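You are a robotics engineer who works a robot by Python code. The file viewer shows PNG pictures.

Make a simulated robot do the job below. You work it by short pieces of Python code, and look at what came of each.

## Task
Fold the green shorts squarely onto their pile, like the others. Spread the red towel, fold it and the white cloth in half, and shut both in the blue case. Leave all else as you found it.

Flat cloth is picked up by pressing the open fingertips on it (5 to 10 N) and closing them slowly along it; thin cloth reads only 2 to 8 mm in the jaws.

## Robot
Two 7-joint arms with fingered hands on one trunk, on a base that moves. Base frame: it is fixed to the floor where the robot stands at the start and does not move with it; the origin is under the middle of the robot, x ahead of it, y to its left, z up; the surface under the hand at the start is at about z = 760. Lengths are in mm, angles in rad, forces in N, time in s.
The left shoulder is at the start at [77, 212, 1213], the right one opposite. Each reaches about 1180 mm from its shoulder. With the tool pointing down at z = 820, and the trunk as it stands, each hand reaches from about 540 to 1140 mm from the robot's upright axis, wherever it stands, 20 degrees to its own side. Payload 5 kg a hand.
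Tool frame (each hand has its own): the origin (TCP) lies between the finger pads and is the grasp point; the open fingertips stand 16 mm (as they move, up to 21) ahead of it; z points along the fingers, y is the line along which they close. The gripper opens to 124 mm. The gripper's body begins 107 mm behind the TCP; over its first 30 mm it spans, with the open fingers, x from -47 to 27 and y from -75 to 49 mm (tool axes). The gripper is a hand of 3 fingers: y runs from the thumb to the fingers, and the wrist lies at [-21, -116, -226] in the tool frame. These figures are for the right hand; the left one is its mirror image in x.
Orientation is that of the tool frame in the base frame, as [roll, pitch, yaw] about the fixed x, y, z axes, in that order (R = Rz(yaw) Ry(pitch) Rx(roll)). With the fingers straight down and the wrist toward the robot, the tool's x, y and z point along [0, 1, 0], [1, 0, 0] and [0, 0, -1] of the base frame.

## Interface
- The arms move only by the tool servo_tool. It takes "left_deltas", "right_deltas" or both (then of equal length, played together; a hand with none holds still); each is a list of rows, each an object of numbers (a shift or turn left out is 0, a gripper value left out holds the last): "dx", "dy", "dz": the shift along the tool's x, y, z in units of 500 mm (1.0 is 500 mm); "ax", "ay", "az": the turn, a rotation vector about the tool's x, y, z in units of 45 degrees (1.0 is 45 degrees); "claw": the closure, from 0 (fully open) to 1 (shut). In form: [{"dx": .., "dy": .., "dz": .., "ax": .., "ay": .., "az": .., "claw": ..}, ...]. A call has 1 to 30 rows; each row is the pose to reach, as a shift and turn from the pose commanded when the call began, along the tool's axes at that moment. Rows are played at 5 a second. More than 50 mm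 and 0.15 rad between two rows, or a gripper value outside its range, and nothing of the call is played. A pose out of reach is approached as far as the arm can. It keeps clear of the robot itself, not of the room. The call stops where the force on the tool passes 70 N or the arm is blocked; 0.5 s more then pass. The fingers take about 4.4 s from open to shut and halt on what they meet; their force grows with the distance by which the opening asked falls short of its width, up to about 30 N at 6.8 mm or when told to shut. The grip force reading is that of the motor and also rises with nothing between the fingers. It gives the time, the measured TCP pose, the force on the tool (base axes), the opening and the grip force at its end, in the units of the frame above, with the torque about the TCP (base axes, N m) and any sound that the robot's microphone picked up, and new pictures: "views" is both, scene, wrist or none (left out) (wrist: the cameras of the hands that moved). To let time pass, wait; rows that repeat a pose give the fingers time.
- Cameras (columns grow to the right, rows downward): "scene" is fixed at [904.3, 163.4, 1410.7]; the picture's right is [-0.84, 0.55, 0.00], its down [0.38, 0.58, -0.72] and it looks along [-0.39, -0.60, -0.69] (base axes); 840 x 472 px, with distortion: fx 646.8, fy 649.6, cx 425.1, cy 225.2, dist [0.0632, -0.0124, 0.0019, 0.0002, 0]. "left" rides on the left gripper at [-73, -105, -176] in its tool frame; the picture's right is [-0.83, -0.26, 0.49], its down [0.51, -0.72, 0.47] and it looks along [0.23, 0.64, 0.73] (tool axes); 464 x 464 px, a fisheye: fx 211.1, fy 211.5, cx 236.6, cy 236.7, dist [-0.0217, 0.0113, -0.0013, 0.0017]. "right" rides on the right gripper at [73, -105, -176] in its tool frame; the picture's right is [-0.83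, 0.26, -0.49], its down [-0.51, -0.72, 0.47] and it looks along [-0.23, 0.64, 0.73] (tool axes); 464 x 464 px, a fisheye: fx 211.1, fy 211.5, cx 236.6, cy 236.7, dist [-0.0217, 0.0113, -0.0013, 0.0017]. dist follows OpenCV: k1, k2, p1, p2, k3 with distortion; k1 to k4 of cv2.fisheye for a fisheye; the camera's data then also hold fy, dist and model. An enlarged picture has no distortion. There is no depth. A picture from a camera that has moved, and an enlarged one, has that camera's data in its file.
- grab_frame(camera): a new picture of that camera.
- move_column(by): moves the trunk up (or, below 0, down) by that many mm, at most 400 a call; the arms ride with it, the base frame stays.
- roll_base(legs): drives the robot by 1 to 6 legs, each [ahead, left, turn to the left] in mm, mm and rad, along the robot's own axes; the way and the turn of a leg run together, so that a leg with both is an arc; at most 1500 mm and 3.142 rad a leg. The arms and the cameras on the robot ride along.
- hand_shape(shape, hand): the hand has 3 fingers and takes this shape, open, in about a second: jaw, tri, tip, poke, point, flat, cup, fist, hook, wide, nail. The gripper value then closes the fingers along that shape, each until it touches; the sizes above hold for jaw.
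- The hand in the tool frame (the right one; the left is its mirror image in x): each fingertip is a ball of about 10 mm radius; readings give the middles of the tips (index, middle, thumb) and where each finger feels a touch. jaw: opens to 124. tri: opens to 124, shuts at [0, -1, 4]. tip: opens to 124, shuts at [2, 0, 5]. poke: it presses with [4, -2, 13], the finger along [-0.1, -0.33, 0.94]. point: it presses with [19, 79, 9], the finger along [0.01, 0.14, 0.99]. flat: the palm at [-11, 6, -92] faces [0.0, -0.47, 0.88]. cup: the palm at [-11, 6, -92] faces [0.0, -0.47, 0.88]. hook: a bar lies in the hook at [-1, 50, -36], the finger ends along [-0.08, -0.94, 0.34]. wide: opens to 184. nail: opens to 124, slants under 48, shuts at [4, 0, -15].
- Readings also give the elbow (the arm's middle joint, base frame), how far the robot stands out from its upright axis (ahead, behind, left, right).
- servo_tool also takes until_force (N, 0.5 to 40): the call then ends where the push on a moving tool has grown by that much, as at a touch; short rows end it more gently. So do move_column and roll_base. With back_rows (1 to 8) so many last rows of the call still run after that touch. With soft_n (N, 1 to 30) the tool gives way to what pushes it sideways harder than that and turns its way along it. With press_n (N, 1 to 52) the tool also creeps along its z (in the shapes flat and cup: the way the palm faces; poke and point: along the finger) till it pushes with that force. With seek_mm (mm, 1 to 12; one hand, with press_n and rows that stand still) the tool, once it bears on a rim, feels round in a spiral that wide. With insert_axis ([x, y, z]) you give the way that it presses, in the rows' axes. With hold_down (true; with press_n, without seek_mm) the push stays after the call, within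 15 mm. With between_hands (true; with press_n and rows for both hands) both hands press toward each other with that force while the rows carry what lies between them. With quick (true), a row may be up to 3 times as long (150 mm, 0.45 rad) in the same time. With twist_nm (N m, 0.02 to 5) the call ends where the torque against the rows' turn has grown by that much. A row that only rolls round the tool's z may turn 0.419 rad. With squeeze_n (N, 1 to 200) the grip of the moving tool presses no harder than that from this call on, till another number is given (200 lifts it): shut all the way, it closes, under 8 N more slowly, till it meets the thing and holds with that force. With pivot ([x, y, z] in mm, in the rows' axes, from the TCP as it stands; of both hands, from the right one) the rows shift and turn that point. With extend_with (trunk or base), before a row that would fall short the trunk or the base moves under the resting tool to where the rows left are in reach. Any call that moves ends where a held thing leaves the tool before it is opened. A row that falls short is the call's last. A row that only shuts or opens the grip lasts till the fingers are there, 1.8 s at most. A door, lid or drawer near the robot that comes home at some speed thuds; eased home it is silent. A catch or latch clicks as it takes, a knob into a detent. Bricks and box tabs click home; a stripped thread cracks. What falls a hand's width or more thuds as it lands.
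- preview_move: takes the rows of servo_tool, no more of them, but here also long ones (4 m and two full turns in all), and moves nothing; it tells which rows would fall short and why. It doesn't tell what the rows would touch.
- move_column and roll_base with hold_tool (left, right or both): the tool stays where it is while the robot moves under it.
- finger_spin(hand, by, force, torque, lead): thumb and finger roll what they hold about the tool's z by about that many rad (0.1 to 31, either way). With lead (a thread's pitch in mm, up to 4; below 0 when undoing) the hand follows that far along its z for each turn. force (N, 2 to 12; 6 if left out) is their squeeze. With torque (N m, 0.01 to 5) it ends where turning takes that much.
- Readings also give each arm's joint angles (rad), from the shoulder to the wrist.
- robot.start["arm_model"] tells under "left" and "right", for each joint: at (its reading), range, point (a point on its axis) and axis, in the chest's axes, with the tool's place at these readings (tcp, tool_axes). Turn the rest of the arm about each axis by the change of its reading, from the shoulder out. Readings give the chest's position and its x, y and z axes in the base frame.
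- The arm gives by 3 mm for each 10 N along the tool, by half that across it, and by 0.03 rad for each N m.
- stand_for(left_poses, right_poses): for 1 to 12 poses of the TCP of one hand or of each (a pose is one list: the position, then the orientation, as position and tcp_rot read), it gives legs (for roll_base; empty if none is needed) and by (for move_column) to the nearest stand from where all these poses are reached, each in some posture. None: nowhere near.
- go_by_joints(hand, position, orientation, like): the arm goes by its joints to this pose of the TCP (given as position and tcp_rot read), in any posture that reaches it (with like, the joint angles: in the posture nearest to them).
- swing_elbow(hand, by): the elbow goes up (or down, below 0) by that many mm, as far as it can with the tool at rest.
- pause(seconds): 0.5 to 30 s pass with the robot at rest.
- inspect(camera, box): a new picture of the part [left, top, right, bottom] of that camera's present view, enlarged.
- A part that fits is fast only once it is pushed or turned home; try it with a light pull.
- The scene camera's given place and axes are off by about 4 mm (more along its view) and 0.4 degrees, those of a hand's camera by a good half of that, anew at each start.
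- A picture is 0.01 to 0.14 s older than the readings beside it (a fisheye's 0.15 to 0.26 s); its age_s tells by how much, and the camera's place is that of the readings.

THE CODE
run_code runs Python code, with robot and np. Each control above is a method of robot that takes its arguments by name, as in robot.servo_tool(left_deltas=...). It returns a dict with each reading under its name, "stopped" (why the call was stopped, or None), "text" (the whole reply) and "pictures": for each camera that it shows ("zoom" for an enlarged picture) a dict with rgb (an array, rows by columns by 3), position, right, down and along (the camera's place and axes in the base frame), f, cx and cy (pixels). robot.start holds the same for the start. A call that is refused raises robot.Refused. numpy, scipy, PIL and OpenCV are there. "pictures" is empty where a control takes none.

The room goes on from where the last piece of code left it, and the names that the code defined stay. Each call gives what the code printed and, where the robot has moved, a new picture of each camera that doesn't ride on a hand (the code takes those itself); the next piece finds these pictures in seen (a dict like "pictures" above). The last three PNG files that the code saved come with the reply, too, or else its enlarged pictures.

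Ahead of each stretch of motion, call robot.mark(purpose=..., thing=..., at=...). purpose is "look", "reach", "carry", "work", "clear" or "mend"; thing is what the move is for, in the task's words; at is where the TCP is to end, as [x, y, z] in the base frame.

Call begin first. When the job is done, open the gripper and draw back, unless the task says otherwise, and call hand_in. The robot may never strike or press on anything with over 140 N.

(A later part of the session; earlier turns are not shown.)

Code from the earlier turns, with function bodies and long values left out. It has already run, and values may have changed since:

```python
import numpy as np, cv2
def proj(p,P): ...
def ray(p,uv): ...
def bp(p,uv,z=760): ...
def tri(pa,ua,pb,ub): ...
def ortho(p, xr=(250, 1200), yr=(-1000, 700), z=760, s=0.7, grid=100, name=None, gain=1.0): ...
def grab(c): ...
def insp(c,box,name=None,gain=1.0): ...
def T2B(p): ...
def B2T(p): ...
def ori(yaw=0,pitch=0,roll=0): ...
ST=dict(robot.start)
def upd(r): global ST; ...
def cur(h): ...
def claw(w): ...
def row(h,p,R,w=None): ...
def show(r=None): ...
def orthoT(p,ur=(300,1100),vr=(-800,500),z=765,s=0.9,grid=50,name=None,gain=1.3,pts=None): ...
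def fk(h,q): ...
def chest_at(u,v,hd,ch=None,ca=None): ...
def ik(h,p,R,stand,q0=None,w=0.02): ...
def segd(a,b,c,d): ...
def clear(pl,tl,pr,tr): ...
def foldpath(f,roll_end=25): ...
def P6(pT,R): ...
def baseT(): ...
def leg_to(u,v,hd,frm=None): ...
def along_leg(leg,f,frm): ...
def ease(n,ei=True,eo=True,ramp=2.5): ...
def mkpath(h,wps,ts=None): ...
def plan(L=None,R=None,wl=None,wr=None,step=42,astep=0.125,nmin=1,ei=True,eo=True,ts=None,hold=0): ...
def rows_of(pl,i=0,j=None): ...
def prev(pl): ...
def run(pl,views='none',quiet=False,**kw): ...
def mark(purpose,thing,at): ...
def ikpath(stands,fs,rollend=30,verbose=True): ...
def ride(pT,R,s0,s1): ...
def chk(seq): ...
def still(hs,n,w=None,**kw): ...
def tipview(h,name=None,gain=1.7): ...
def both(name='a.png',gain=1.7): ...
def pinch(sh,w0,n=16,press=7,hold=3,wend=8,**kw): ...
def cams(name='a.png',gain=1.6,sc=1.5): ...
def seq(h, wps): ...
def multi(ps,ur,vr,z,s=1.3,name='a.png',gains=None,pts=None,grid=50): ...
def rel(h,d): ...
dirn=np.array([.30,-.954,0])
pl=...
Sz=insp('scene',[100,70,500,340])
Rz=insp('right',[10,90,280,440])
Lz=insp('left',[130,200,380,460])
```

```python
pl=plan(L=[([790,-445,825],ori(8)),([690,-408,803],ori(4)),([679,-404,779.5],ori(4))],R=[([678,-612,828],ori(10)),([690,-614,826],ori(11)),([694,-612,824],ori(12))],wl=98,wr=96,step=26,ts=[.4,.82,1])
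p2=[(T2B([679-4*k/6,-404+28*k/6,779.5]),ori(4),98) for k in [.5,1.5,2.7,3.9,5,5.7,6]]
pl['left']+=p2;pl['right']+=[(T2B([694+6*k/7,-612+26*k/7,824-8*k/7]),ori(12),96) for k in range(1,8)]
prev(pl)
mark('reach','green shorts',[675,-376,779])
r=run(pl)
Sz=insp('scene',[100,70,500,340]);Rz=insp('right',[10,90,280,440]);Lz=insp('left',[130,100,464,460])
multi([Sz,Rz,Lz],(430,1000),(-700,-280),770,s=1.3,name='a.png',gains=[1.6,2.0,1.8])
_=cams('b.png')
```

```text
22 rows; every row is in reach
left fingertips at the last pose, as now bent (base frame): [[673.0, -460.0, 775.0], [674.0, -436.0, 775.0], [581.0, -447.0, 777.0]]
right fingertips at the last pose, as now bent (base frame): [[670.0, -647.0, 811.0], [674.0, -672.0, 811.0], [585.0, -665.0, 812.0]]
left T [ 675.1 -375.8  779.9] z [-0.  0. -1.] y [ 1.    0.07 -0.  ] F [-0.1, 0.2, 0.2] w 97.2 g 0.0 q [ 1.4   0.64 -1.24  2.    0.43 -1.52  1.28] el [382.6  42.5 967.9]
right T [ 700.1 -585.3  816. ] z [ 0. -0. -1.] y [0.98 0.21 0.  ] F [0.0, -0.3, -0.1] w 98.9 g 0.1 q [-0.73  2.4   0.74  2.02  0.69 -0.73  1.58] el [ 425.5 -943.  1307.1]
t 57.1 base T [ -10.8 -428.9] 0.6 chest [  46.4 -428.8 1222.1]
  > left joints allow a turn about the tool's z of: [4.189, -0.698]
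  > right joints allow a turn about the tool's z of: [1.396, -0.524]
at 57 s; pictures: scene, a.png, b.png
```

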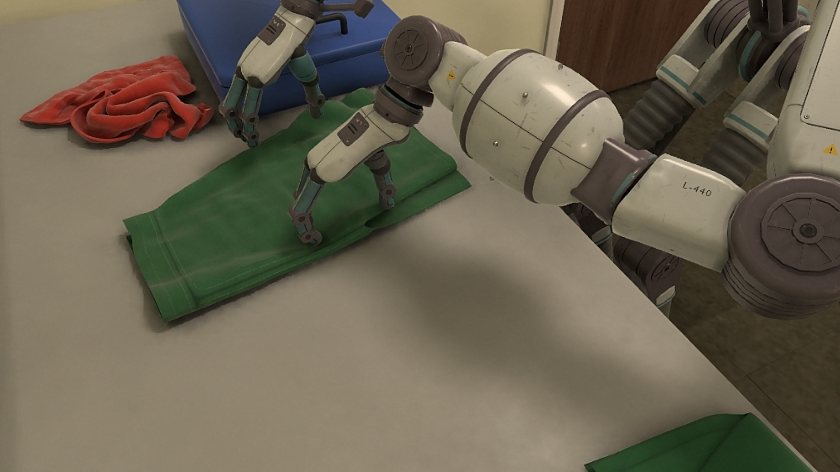

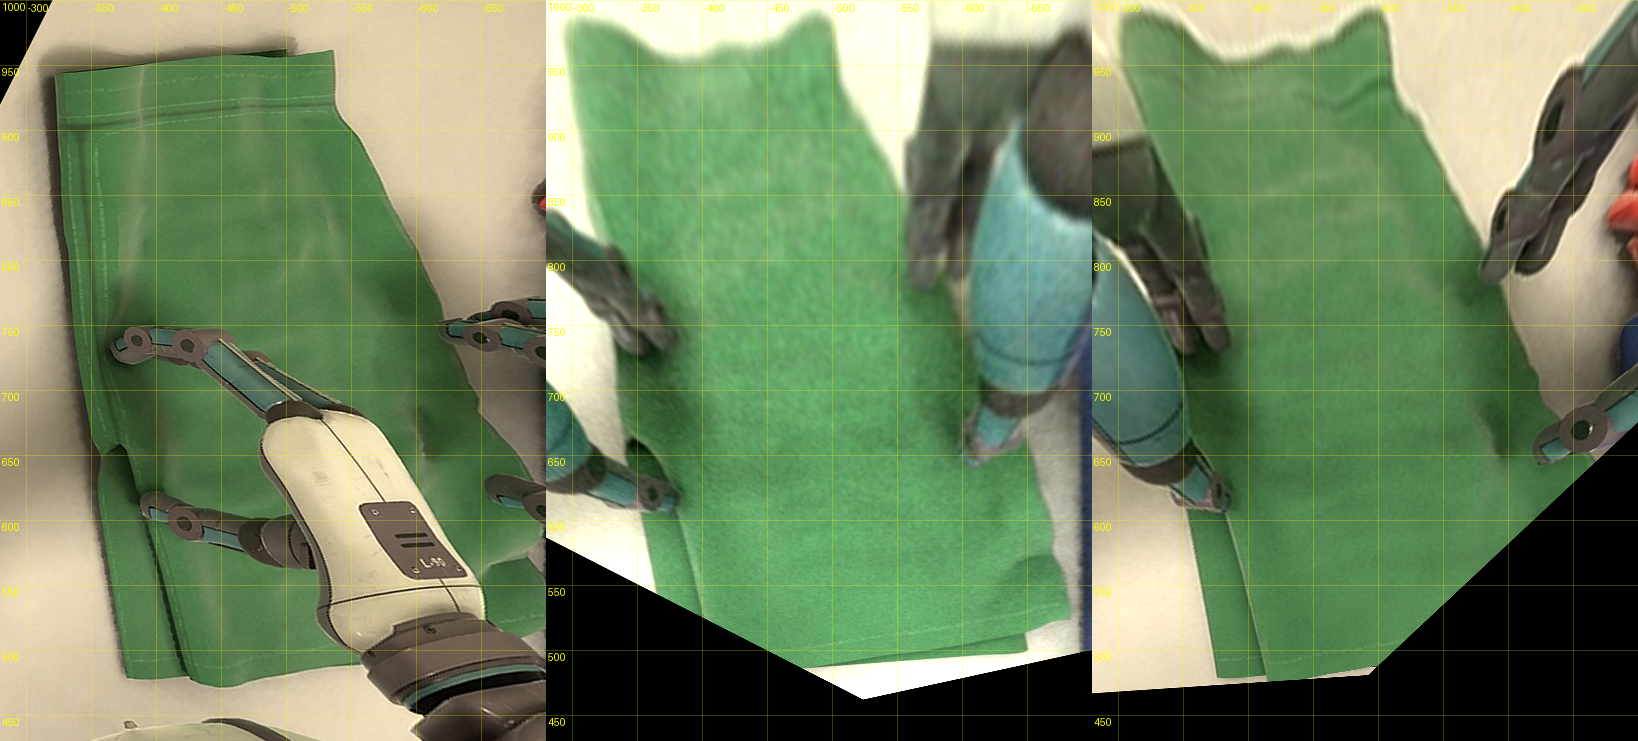

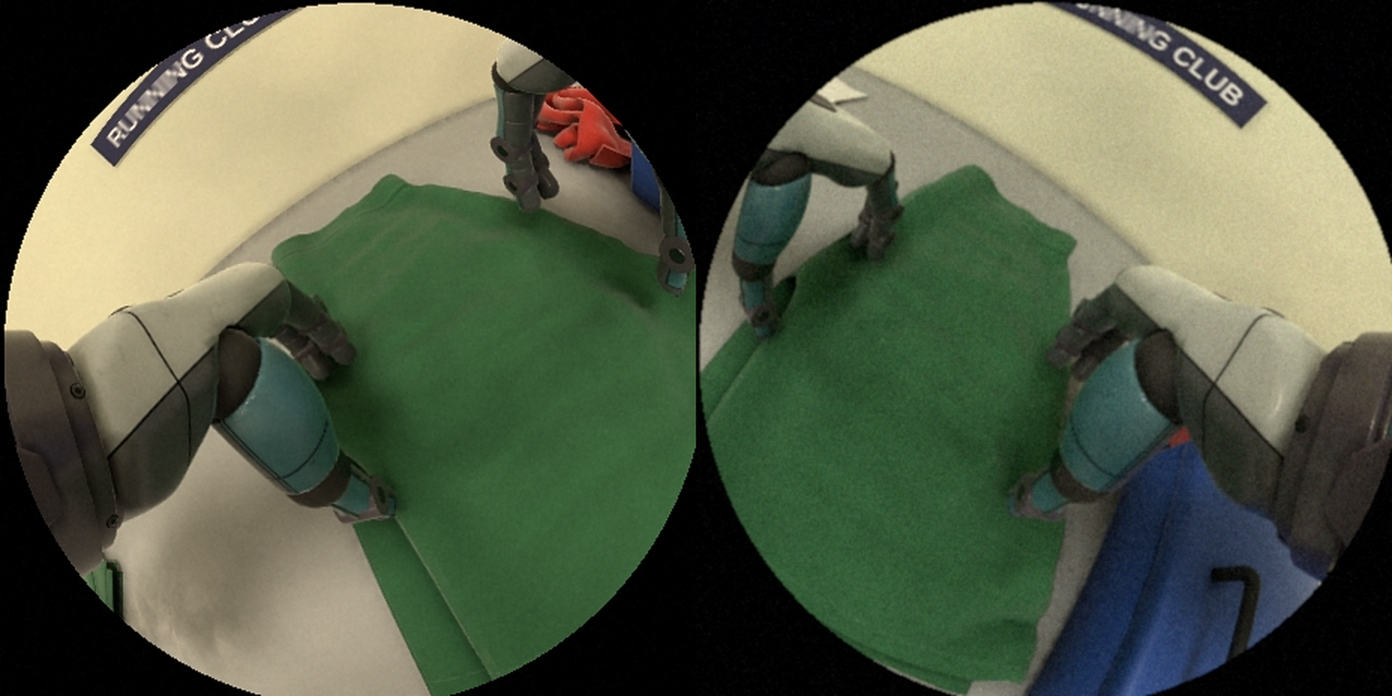

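```python
mark('mend','green shorts',[673,-360,776])
pl=plan(L=[([676,-385,778],ori(4))],step=6)
r=run(pl,quiet=True)
r=upd(robot.servo_tool(left_deltas=[{'dz':0.0}]*5,press_n=2.2));show(r)
```

```text
left T [ 676.  -384.5  775.3] z [-0.  0. -1.] y [ 1.    0.07 -0.  ] F [-0.1, 0.5, 1.4] w 97.2 g 0.0 q [ 1.4   0.62 -1.24  1.99  0.41 -1.52  1.28] el [385.7  33.8 963.2]
right T [ 699.9 -585.4  816.2] z [ 0. -0. -1.] y [0.98 0.21 0.  ] F [-0.1, -0.2, -0.2] w 98.9 g 0.1 q [-0.73  2.4   0.74  2.02  0.69 -0.73  1.58] el [ 425.5 -943.  1307.1]
t 59.2 base T [ -10.8 -428.9] 0.6 chest [  46.2 -428.8 1222.1]
  > left_mean force: [0.0, 0.39, 0.73]
  > right_mean force: [-0.06, -0.3, -0.09]
  > left joints allow a turn about the tool's z of: [4.189, -0.698]
at 59 s; pictures: scene
```

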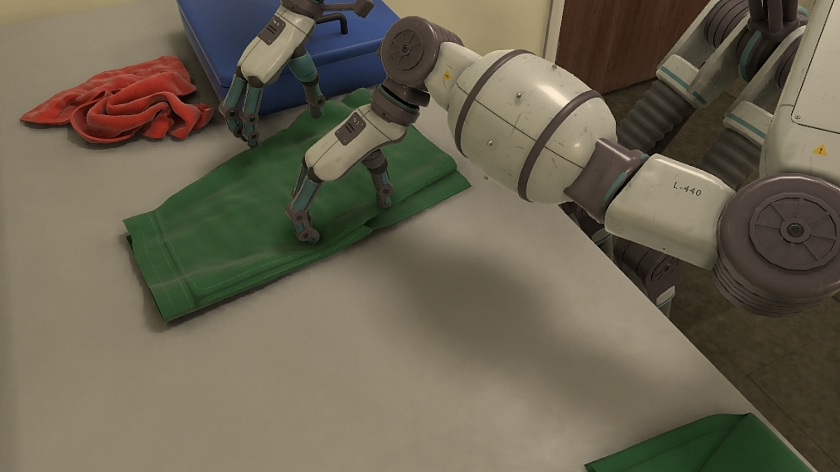

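```python
pl=plan(L=[([672,-358,774.3],ori(4))],step=7)
r=run(pl)
Sz=insp('scene',[100,70,500,340]);Rz=insp('right',[10,90,280,440]);Lz=insp('left',[130,100,464,460])
multi([Sz,Rz,Lz],(430,1000),(-700,-280),770,s=1.3,name='a.png',gains=[1.6,2.0,1.8])
```

```text
left T [ 671.5 -358.9  773.8] z [ 0. -0. -1.] y [1.   0.07 0.  ] F [0.2, -1.3, 2.3] w 97.4 g 0.1 q [ 1.38  0.67 -1.22  2.02  0.42 -1.48  1.27] el [368.8  57.2 966.8]
right T [ 699.9 -585.5  816.1] z [ 0. -0. -1.] y [0.98 0.21 0.  ] F [0.0, -0.3, -0.1] w 98.9 g 0.1 q [-0.73  2.4   0.74  2.02  0.69 -0.73  1.58] el [ 425.5 -943.  1307.1]
t 60.7 base T [ -10.8 -429. ] 0.6 chest [  46.3 -428.9 1222.1]
  > left joints allow a turn about the tool's z of: [4.189, -1.571]
at 61 s; pictures: scene, a.png
```

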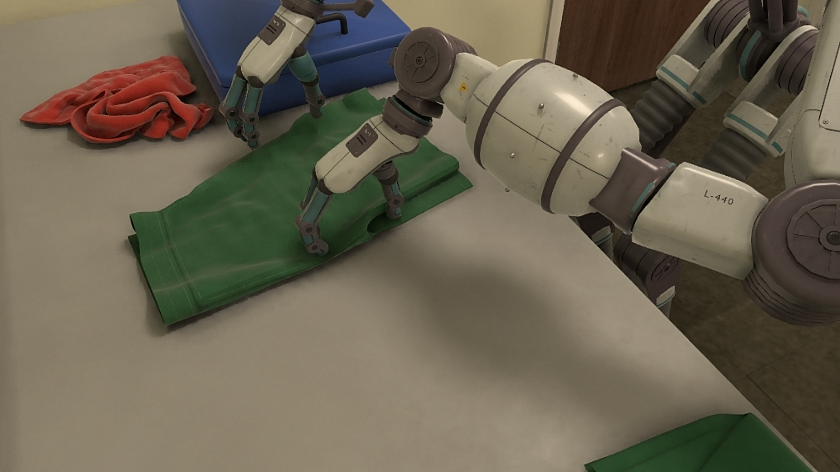

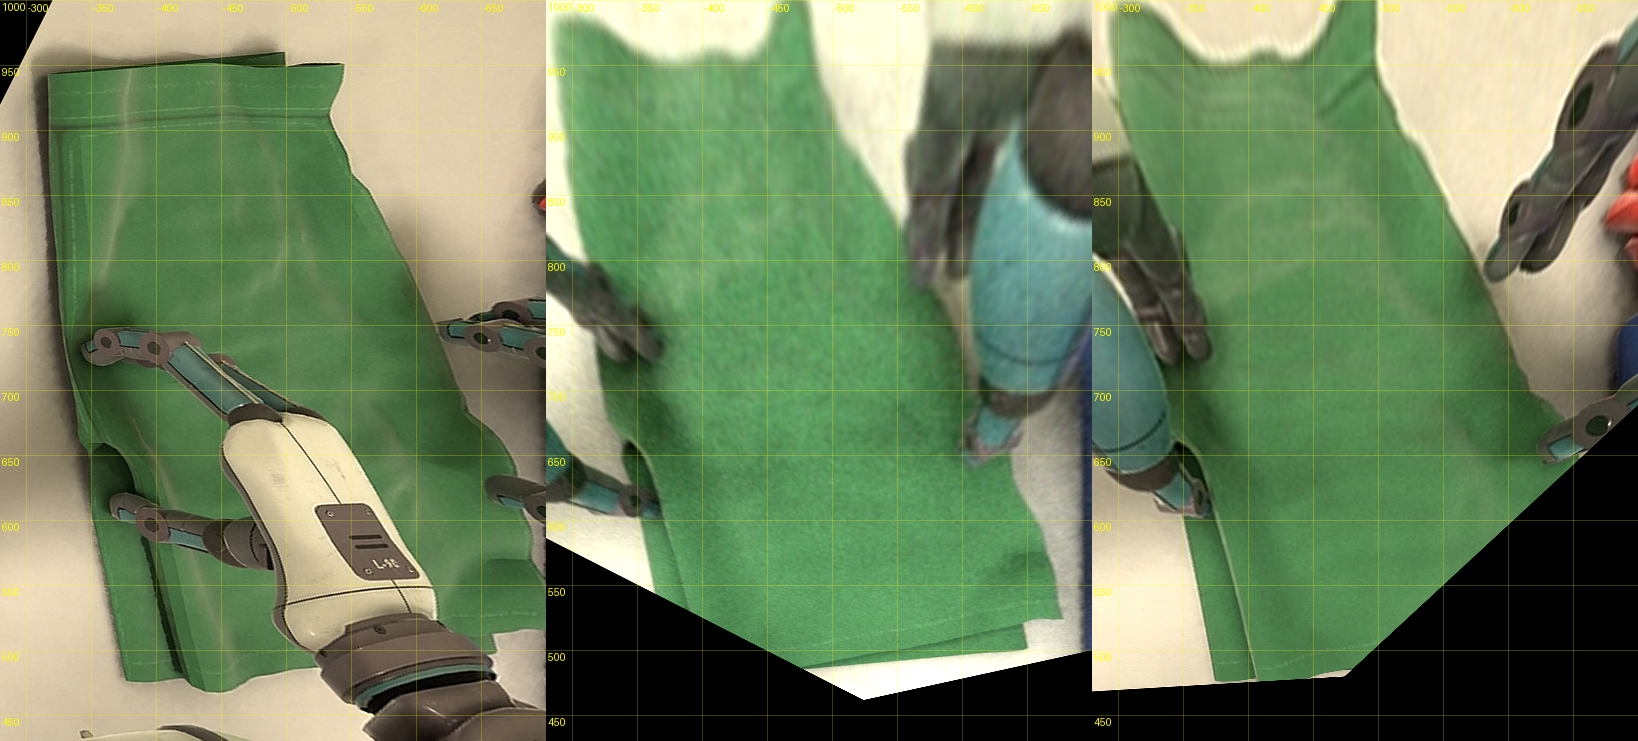

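```python
mark('reach','green shorts',[702,-576,780])
pl=plan(L=[([672,-362,786],ori(5)),([674,-374,787],ori(7)),([675,-377,776],ori(7))],R=[([701,-581,804],ori(13)),([702,-577,792],ori(15)),([702,-576,783],ori(15))],step=9,ts=[.35,.65,1])
r=run(pl,quiet=True)
r=still(['left','right'],6,press_n=8);show(r)
print(ST['left_fingertips'],ST['right_fingertips'])
_=both()
```

```text
left T [ 675.3 -376.5  773.9] z [ 0. -0. -1.] y [0.99 0.12 0.  ] F [0.1, 0.5, 7.1] w 97.6 g 0.0 q [ 1.38  0.62 -1.23  1.99  0.39 -1.54  1.32] el [381.6  35.4 960.1]
right T [ 702.5 -575.1  780.6] z [ 0.  0. -1.] y [0.96 0.27 0.  ] F [0.5, -1.2, 9.0] w 79.0 g 0.3 q [-0.81  2.42  0.75  1.96  0.62 -0.68  1.58] el [ 438.3 -933.3 1282.2]
t 64.7 base T [ -10.8 -429. ] 0.6 chest [  44.9 -429.1 1222.9]
  > left_mean force: [-0.15, 0.24, 5.74]
  > right_mean force: [0.96, -0.36, 5.43]
  > left joints allow a turn about the tool's z of: [4.189, -1.571]
  > right joints allow a turn about the tool's z of: [1.222, -0.524]
[[-8.0, 59.2, 4.9], [14.0, 58.8, 4.7], [-0.2, -60.3, 3.9]] [[7.9, 47.9, 5.9], [-16.6, 48.2, 5.4], [0.5, -50.4, 2.9]]
at 65 s; pictures: scene, a.png
```

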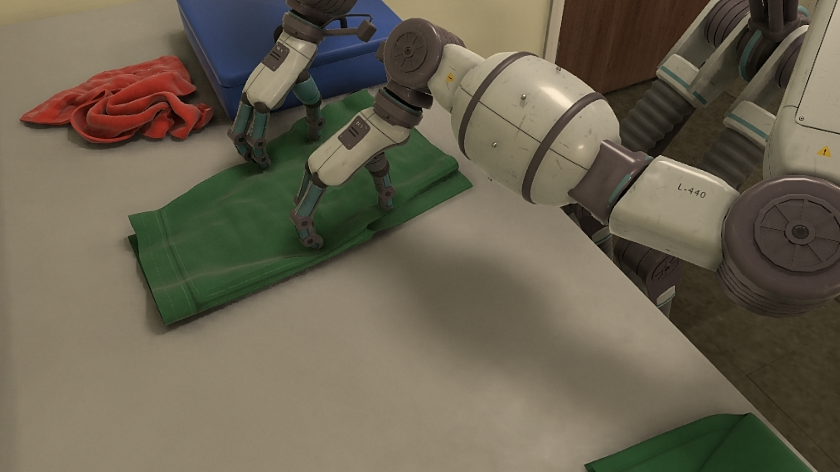

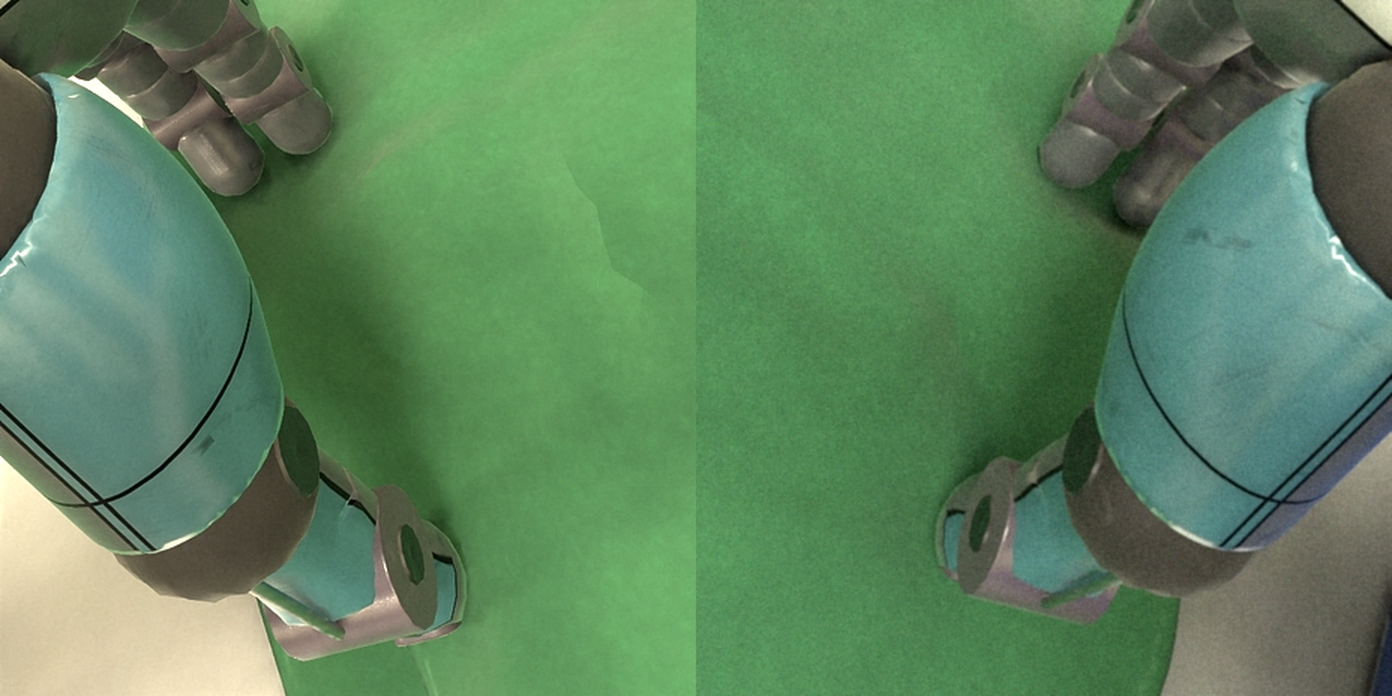

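```python
def cop(h):
    p,R=cur(h);F=R.T@np.array(ST[h+'_force']);M=R.T@np.array(ST[h+'_moment'])*1000
    # contact at z=+15 in the tool frame
    z=15;y=(M[0]+z*F[1])/F[2];x=(z*F[0]-M[1])/F[2];return np.round([x,y],1),np.round(F,1)
print(cop('left'),cop('right'));print(r['text'])
insp('scene',[215,90,345,190],'a.png',1.8)
```

```text
(array([ 4.4, 29.3]), array([ 0.5,  0.1, -7.1])) (array([1.1, 6. ]), array([-1.3,  0.3, -9. ]))
time: 64.7
left_position: [628.3, -450.5, 773.9]
left_tcp_rot: [3.138, 0.001, 1.578]
left_force: [0.1, 0.5, 7.1]
left_mean force: [-0.15, 0.24, 5.74]
left_moment: [0.04, -0.21, 0.02]
left_width: 97.6
left_finger_force: 0.0
left_shape: jaw
left_fingertips: [[-8.0, 59.2, 4.9], [14.0, 58.8, 4.7], [-0.2, -60.3, 3.9]]
left_joint angles: [1.384, 0.62, -1.229, 1.991, 0.394, -1.539, 1.318]
left_elbow: [383.2, -8.0, 960.1]
right_position: [632.9, -650.9, 780.6]
right_tcp_rot: [3.138, 0.0, 1.726]
right_force: [0.5, -1.2, 9.0]
right_mean force: [0.96, -0.36, 5.43]
right_moment: [0.0, -0.06, -0.01]
right_width: 79.0
right_finger_force: 0.3
right_shape: jaw
right_fingertips: [[7.9, 47.9, 5.9], [-16.6, 48.2, 5.4], [0.5, -50.4, 2.9]]
right_joint angles: [-0.808, 2.423, 0.749, 1.965, 0.616, -0.677, 1.58]
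right_elbow: [329.8, -976.9, 1282.2]
left joints allow a turn about the tool's z of: [4.189, -1.571]
right joints allow a turn about the tool's z of: [1.222, -0.524]
trunk travel left (down, up): [-408.0, 156.0]
robot x, y, heading: [-59.3, -425.0, -0.103]
stands out: [810.0, 270.0, 550.0, 600.0]
chest position: [-4.0, -431.4, 1222.9]
chest axes: [[0.8693, -0.0913, -0.4857], [0.1044, 0.9945, 0.0], [0.4831, -0.0507, 0.8741]]
at 65 s; pictures: a.png
```

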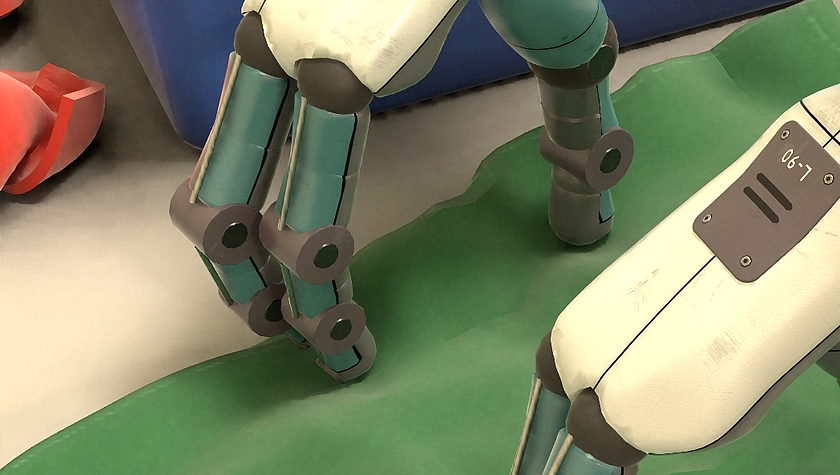

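```python
mark('work','green shorts',[702,-576,780])
def pinch2(spec,n=20,press=8,hold=3,wend=8,**kw):
    """spec: {hand:(w0,shift_fraction,ax)}"""
    a={}
    for h,(w_,f,ax) in spec.items():
        rows=[]
        for k in range(1,n+1+hold):
            w=w_*max(0,1-k/n);rows.append({'dy':float(f*(w_-max(w,wend))/2/500),'ax':float(ax/(np.pi/4)),'claw':claw(w)})
        a[h+'_deltas']=rows
    return upd(robot.servo_tool(**a,press_n=press,**kw))
r=pinch2({'left':(97,0,-.014),'right':(79,0,-.004)},n=21);show(r)
print(ST['left_fingertips'],ST['right_fingertips'])
_=both()
insp('scene',[100,70,500,340],'b.png',1.7)
```

```text
left T [ 675.  -376.9  773.4] z [ 0.01 -0.   -1.  ] y [0.99 0.12 0.01] F [1.4, -0.5, 7.9] w 8.0 g 29.7 q [ 1.37  0.62 -1.22  2.    0.38 -1.54  1.32] el [379.5  35.4 957.2]
right T [ 701.6 -574.1  780.2] z [ 0.01  0.   -1.  ] y [0.96 0.27 0.01] F [0.2, 1.7, 8.7] w 8.4 g 30.0 q [-0.81  2.42  0.75  1.97  0.6  -0.68  1.58] el [ 437.7 -935.5 1280.1]
t 78.0 base T [ -10.8 -428.9] 0.6 chest [  44.9 -428.9 1222.9]
  > left_mean force: [0.38, -0.21, 7.91]
  > right_mean force: [0.54, 0.52, 7.9]
  > left joints allow a turn about the tool's z of: [4.189, -1.571]
  > right joints allow a turn about the tool's z of: [1.222, -0.524]
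[[-9.0, 11.7, 3.7], [16.0, 11.9, 4.2], [-1.2, -10.3, 2.0]] [[6.6, 13.0, 3.4], [-16.0, 14.5, 3.6], [-0.2, -11.0, 1.5]]
at 78 s; pictures: scene, a.png, b.png
```

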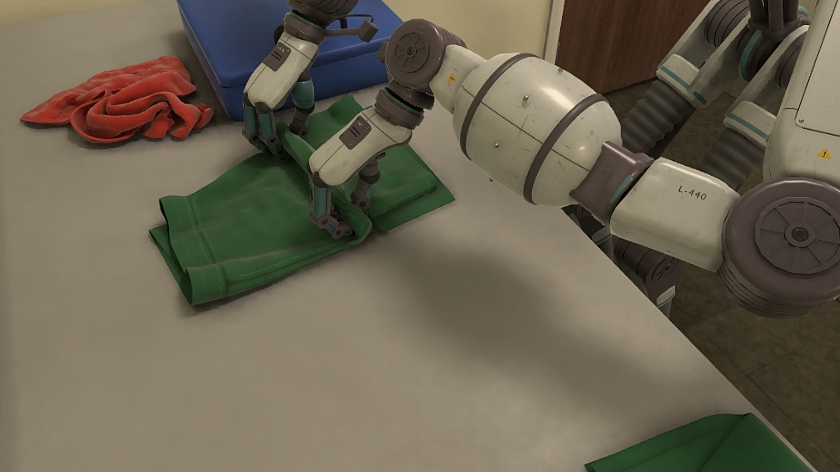

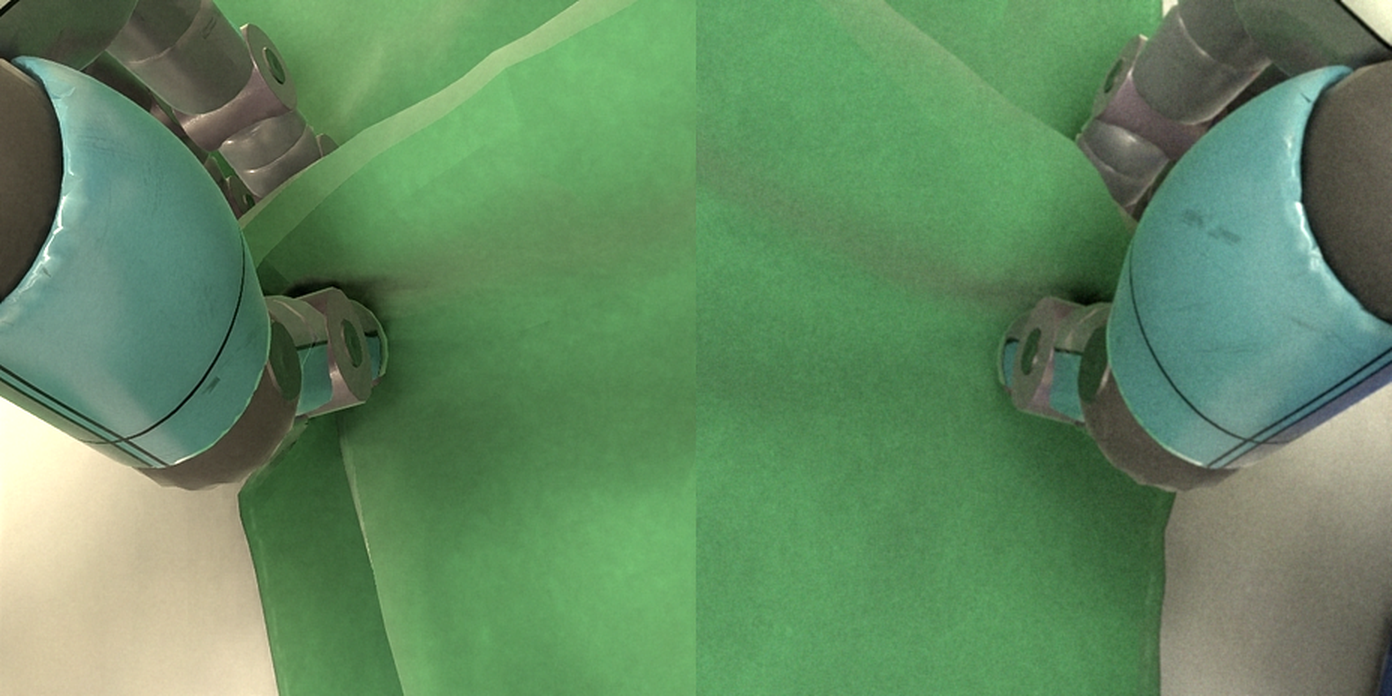

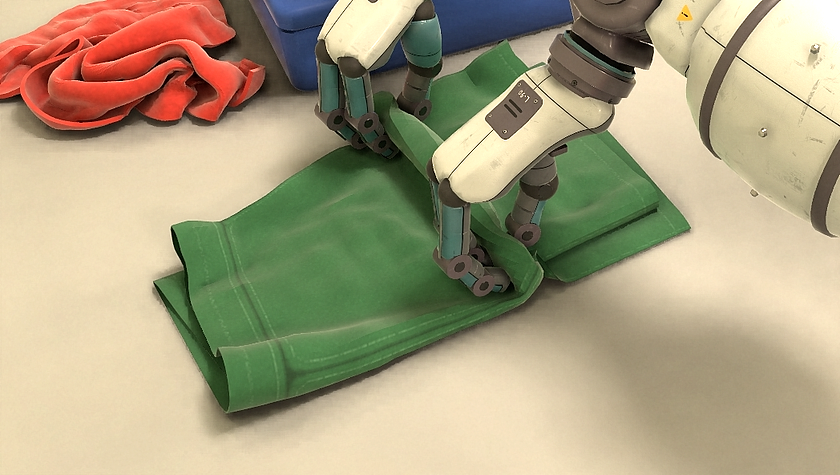

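```python
mark('carry','green shorts',[410,335,805])
pl=plan(L=[([676,-376,820],ori(7)),([678,-373,890],ori(5))],R=[([701,-574,826],ori(15)),([697,-572,894],ori(13))],step=20)
r=run(pl)
_=cams()
insp('scene',[100,20,500,340],'b.png',1.7)
```

```text
left T [ 679.1 -372.3  885. ] z [-0.  0. -1.] y [ 1.    0.09 -0.  ] F [0.0, -0.8, -0.9] w 7.6 g 29.5 q [ 1.5   0.62 -1.13  2.08  0.56 -1.68  1.24] el [ 408.1   39.1 1002. ]
right T [ 698.1 -573.1  889.6] z [-0. -0. -1.] y [ 0.97  0.22 -0.  ] F [-0.1, 0.9, -1.0] w 7.8 g 29.9 q [-0.62  2.38  0.78  2.07  0.87 -0.76  1.44] el [ 407.2 -951.  1346. ]
t 80.3 base T [ -10.8 -428.9] 0.6 chest [  46.6 -428.9 1222.8]
  > left joints allow a turn about the tool's z of: [4.189, -1.571]
  > right joints allow a turn about the tool's z of: [1.571, -0.524]
at 81 s; pictures: scene, a.png, b.png
```

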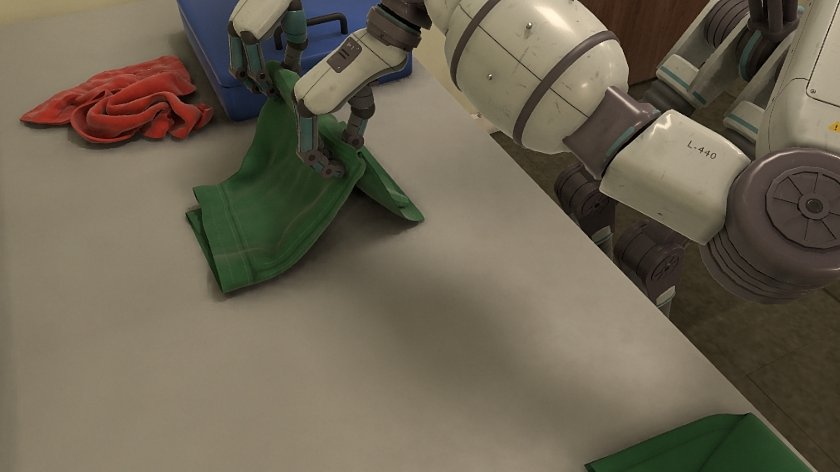

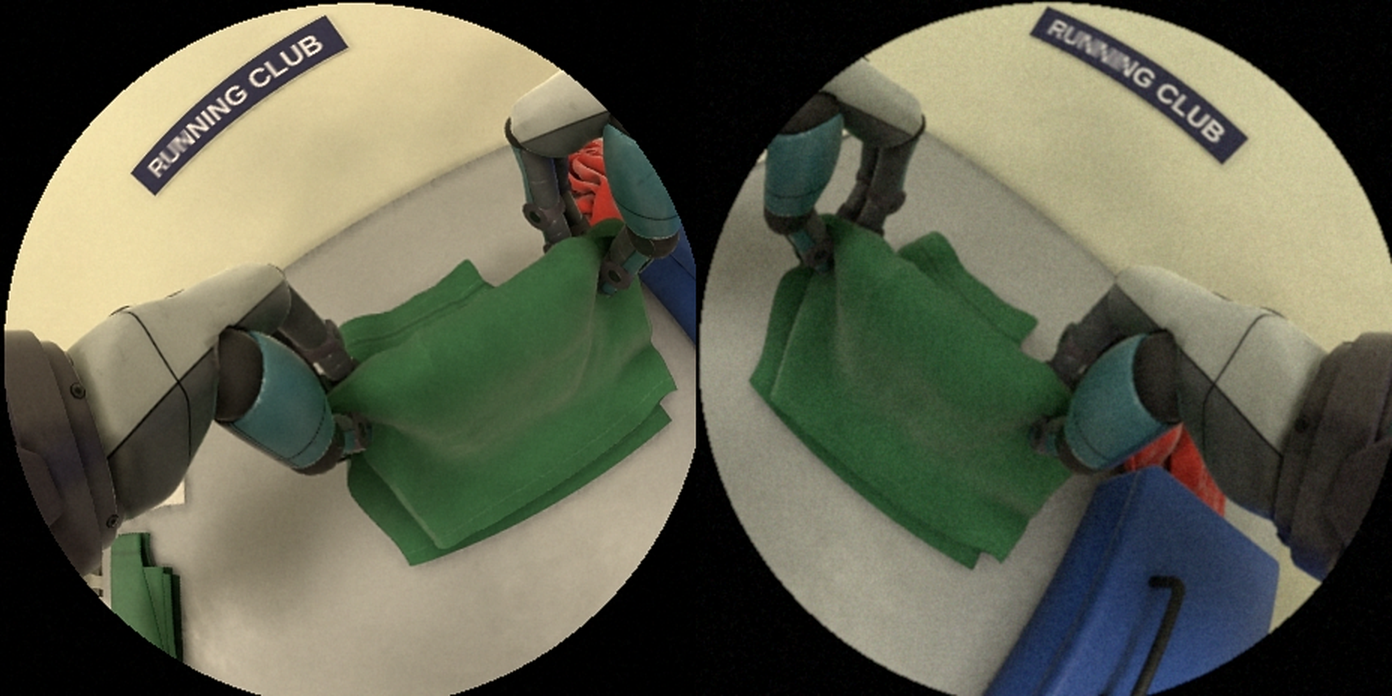

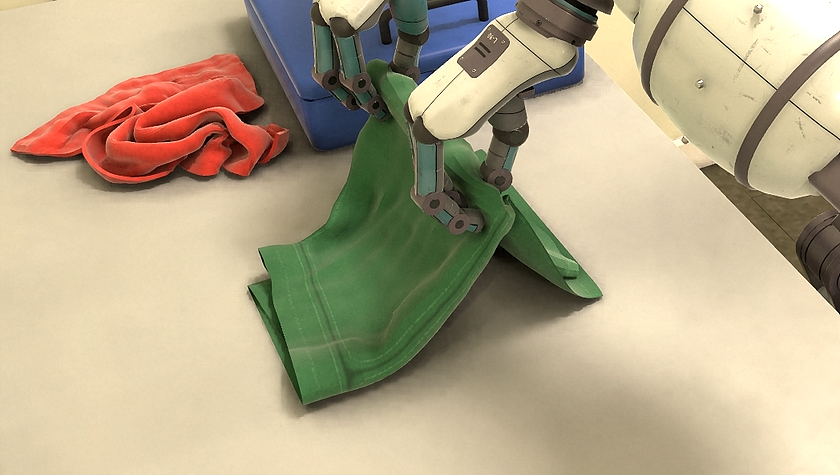

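```python
for ub in(-50,-110,-170):
  for vb in (250,290):
    print(ub,vb)
    st=(ub,vb,0)
    chk([(st,([u,127,z],ori(5,p)),([u,330,z],ori(-2,p))) for u,z,p in[(655,1060,0),(590,965,12),(500,880,32),(434,808,55),(370,850,55)]])
print(robot.stand_for(left_poses=[P6([u,330,z],ori(-2,p)) for u,z,p in[(655,1060,0),(590,965,12),(500,880,32),(434,808,55),(370,850,55)]],right_poses=[P6([u,127,z],ori(5,p)) for u,z,p in[(655,1060,0),(590,965,12),(500,880,32),(434,808,55),(370,850,55)]])['text'])
```

```text
-50 250
   [ 655  127 1060] [ 655  330 1060] [-0.37  2.4   0.9   2.1   1.25 -0.95  1.36] 0.0 [ 1.71  0.65 -0.96  2.08  0.85 -1.78  1.06] 0.0 203
   [590 127 965] [590 330 965] [-0.6   2.3   0.9   2.38  0.62 -1.13  1.77] 0.0 [ 1.5   0.76 -1.08  2.36  0.47 -1.67  1.22] 0.0 203
   [500 127 880] [500 330 880] [-0.94  2.4   0.67  2.48 -0.23 -1.58  2.16] 34.8 [ 1.15  0.81 -1.31  2.48 -0.37 -1.57  1.36] 23.2 203
   [434 127 808] [434 330 808] [-1.12  2.54  0.37  2.44 -0.8  -1.98  2.27] 29.6 [ 0.95  0.85 -1.61  2.37 -1.2  -1.54  1.63] 0.0 203
   [370 127 850] [370 330 850] [-1.12  2.48  0.27  2.48 -1.   -1.98  2.23] 57.5 [ 0.84  0.86 -1.63  2.48 -1.34 -1.59  1.53] 6.7 203
-50 290
   [ 655  127 1060] [ 655  330 1060] [-0.35  2.32  0.87  2.1   1.26 -0.94  1.29] 0.0 [ 1.73  0.57 -0.98  2.05  0.82 -1.81  1.1 ] 0.0 203
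   [590 127 965] [590 330 965] [-0.58  2.19  0.88  2.38  0.61 -1.08  1.68] 0.0 [ 1.54  0.67 -1.13  2.33  0.45 -1.73  1.25] 0.0 203
   [500 127 880] [500 330 880] [-0.93  2.23  0.65  2.48 -0.33 -1.43  2.1 ] 37.5 [ 1.27  0.72 -1.43  2.48 -0.35 -1.69  1.4 ] 9.4 203
   [434 127 808] [434 330 808] [-1.12  2.47  0.31  2.43 -0.88 -1.98  2.28] 20.8 [ 1.09  0.74 -1.77  2.34 -1.15 -1.68  1.61] 0.0 203
   [370 127 850] [370 330 850] [-1.12  2.39  0.21  2.48 -1.1  -1.98  2.24] 45.7 [ 1.03  0.73 -1.82  2.48 -1.27 -1.76  1.47] 0.0 203
-110 250
   [ 655  127 1060] [ 655  330 1060] [-0.43  2.45  0.92  1.94  1.3  -0.92  1.26] 0.0 [ 1.73  0.61 -0.97  1.92  0.83 -1.71  0.97] 0.0 203
   [590 127 965] [590 330 965] [-0.64  2.32  0.95  2.23  0.66 -1.05  1.68] 0.0 [ 1.52  0.73 -1.06  2.21  0.49 -1.59  1.15] 0.0 203
   [500 127 880] [500 330 880] [-0.98  2.29  0.84  2.45 -0.16 -1.45  2.  ] 0.0 [ 1.23  0.83 -1.28  2.43 -0.25 -1.49  1.37] 0.0 203
   [434 127 808] [434 330 808] [-1.12  2.54  0.45  2.36 -0.73 -1.94  2.29] 18.0 [ 1.02  0.84 -1.55  2.3  -1.09 -1.47  1.66] 0.0 203
   [370 127 850] [370 330 850] [-1.12  2.49  0.41  2.48 -0.85 -1.98  2.19] 25.2 [ 0.97  0.86 -1.6   2.46 -1.17 -1.56  1.55] 0.0 203
-110 290
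   [ 655  127 1060] [ 655  330 1060] [-0.42  2.38  0.9   1.94  1.31 -0.9   1.19] 0.0 [ 1.75  0.53 -0.99  1.9   0.8  -1.74  1.01] 0.0 203
   [590 127 965] [590 330 965] [-0.63  2.23  0.93  2.24  0.66 -1.01  1.61] 0.0 [ 1.55  0.65 -1.1   2.18  0.46 -1.64  1.18] 0.0 203
   [500 127 880] [500 330 880] [-0.99  2.15  0.85  2.46 -0.21 -1.34  1.95] 0.0 [ 1.3   0.73 -1.36  2.4  -0.26 -1.58  1.38] 0.0 203
   [434 127 808] [434 330 808] [-1.12  2.52  0.38  2.34 -0.77 -1.98  2.33] 4.2 [ 1.12  0.74 -1.66  2.28 -1.06 -1.57  1.64] 0.0 203
   [370 127 850] [370 330 850] [-1.12  2.41  0.35  2.48 -0.94 -1.98  2.2 ] 15.7 [ 1.07  0.75 -1.7   2.43 -1.14 -1.67  1.51] 0.0 203
-170 250
   [ 655  127 1060] [ 655  330 1060] [-0.51  2.5   0.96  1.76  1.36 -0.89  1.14] 0.0 [ 1.76  0.56 -0.98  1.75  0.81 -1.64  0.88] 0.0 203
   [590 127 965] [590 330 965] [-0.7   2.36  1.    2.08  0.71 -0.98  1.59] 0.0 [ 1.55  0.69 -1.05  2.06  0.5  -1.51  1.07] 0.0 203
   [500 127 880] [500 330 880] [-1.01  2.28  0.95  2.33 -0.11 -1.32  1.95] 0.0 [ 1.25  0.8  -1.2   2.31 -0.18 -1.4   1.33] 0.0 203
   [434 127 808] [434 330 808] [-1.12  2.54  0.53  2.26 -0.67 -1.85  2.31] 6.5 [ 1.04  0.82 -1.44  2.22 -1.   -1.37  1.67] 0.0 203
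   [370 127 850] [370 330 850] [-1.12  2.52  0.5   2.42 -0.74 -1.98  2.2 ] 4.5 [ 0.99  0.85 -1.47  2.39 -1.05 -1.46  1.57] 0.0 203
-170 290
   [ 655  127 1060] [ 655  330 1060] [-0.49  2.44  0.94  1.77  1.37 -0.88  1.08] 0.0 [ 1.78  0.49 -1.    1.72  0.79 -1.66  0.92] 0.0 203
   [590 127 965] [590 330 965] [-0.69  2.27  0.99  2.08  0.71 -0.94  1.52] 0.0 [ 1.57  0.61 -1.09  2.03  0.47 -1.55  1.11] 0.0 203
   [500 127 880] [500 330 880] [-1.02  2.16  0.96  2.33 -0.15 -1.23  1.91] 0.0 [ 1.31  0.71 -1.27  2.28 -0.19 -1.47  1.34] 0.0 203
   [434 127 808] [434 330 808] [-1.12  2.46  0.5   2.25 -0.74 -1.83  2.32] 0.0 [ 1.12  0.73 -1.54  2.2  -0.98 -1.46  1.65] 0.0 203
   [370 127 850] [370 330 850] [-1.1   2.43  0.45  2.42 -0.81 -1.95  2.22] 0.0 [ 1.08  0.75 -1.57  2.36 -1.03 -1.55  1.54] 0.0 203
legs: [[-75.0, 225.0, 0.0], [0.0, 0.0, 0.524]]
by: 0.0
at 81 s; pictures: scene
```

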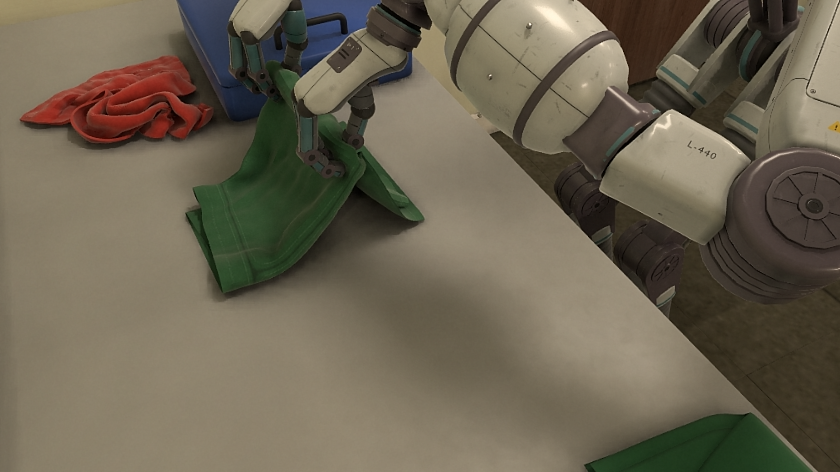

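```python
pl=plan(L=[([735,-376,985],ori(2)),([800,-385,1072],ori(-1))],R=[([743,-579,988],ori(10)),([800,-590,1076],ori(7))],step=36)
prev(pl)
r=run(pl)
_=cams()
insp('scene',[60,0,500,340],'b.png',1.7)
```

```text
9 rows; every row is in reach
left fingertips at the last pose, as now bent (base frame): [[762.0, -485.0, 1068.0], [764.0, -459.0, 1069.0], [741.0, -473.0, 1070.0]]
right fingertips at the last pose, as now bent (base frame): [[740.0, -667.0, 1071.0], [742.0, -692.0, 1071.0], [718.0, -676.0, 1073.0]]
left T [ 800.7 -386.2 1072.3] z [-0.01  0.   -1.  ] y [ 1.   -0.01 -0.01] F [-0.4, -2.3, -1.3] w 7.3 g 29.8 q [ 1.79  0.48 -1.    1.74  0.8  -1.7   0.95] el [ 485.2  -18.1 1108. ]
right T [ 800.6 -589.6 1074.8] z [-0.01  0.   -1.  ] y [ 0.99  0.12 -0.01] F [-0.1, 2.1, -1.2] w 7.6 g 29.8 q [-0.44  2.42  0.91  1.8   1.42 -0.86  1.03] el [ 389.8 -930.8 1415.1]
t 83.3 base T [ -10.9 -428.9] 0.6 chest [  46.6 -428.9 1222.6]
  > left joints allow a turn about the tool's z of: [3.491, -2.443]
  > right joints allow a turn about the tool's z of: [1.047, -1.92]
at 85 s; pictures: scene, a.png, b.png
```

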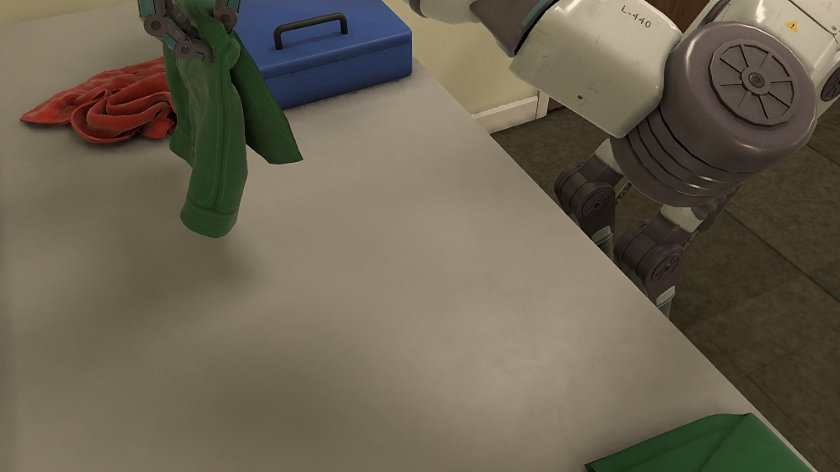

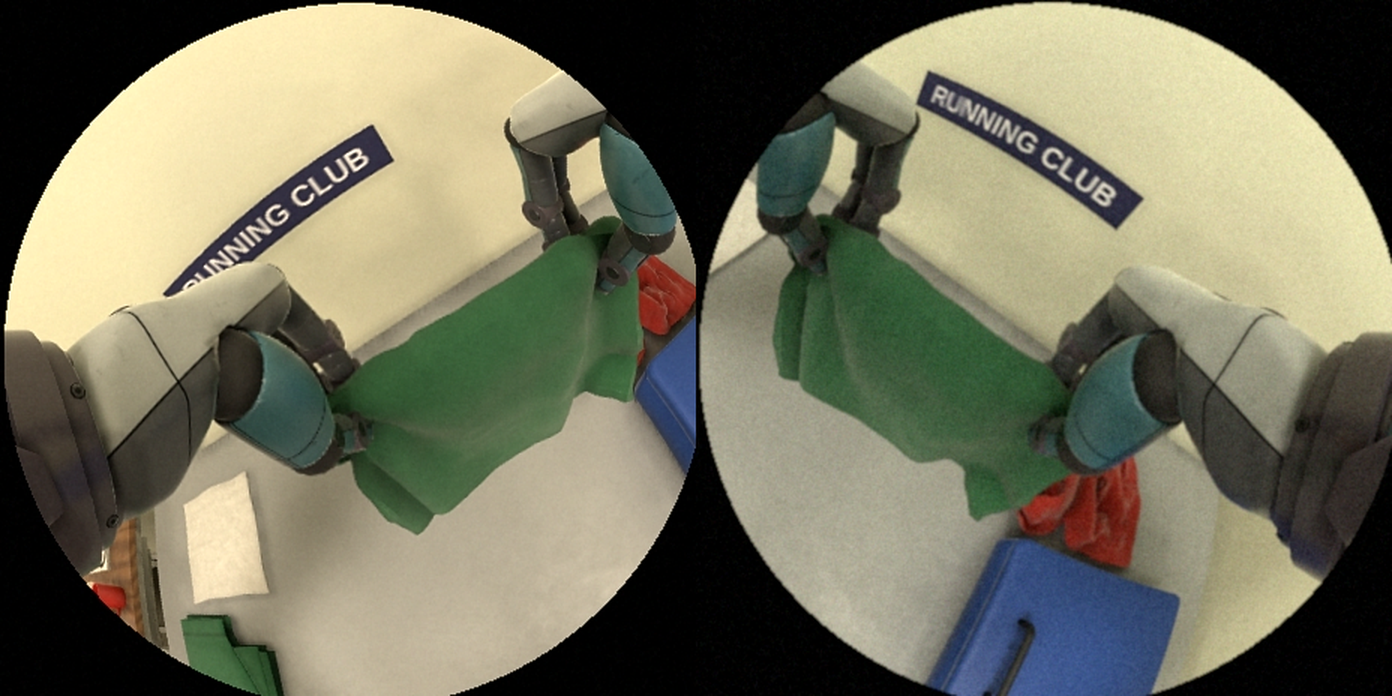

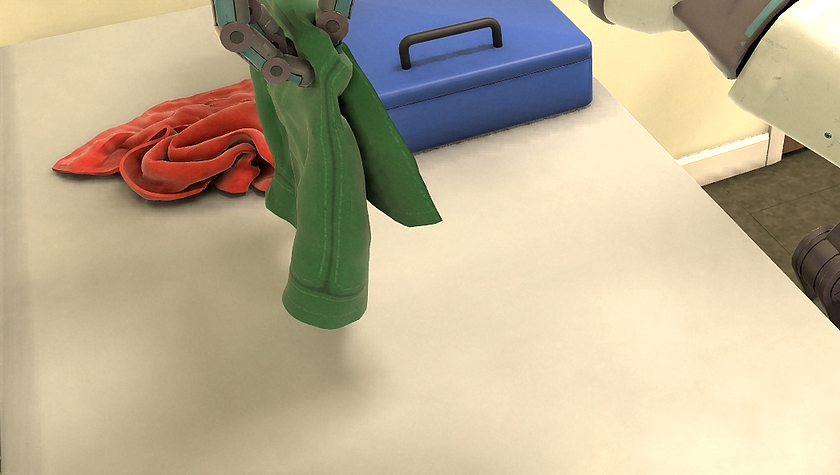

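```python
La=insp('left',[220,140,440,370],'a.png',1.9);Ra=insp('right',[40,130,260,360],'b.png',2.2);Sa=insp('scene',[130,0,330,250],'c.png',1.8)
for p in(La,Ra,Sa):print(p['f'],p['cx'],p['cy'],p['rgb'].shape)
HR2=grab('right');HL2=grab('left');HRz2=insp('right',[150,290,370,464])
```

```text
157.9 125.3 125.3 (464, 464, 3)
240.4 420.5 208.4 (464, 464, 3)
1240.1 790.0 427.1 (475, 840, 3)
at 85 s; pictures: a.png, b.png, c.png
```

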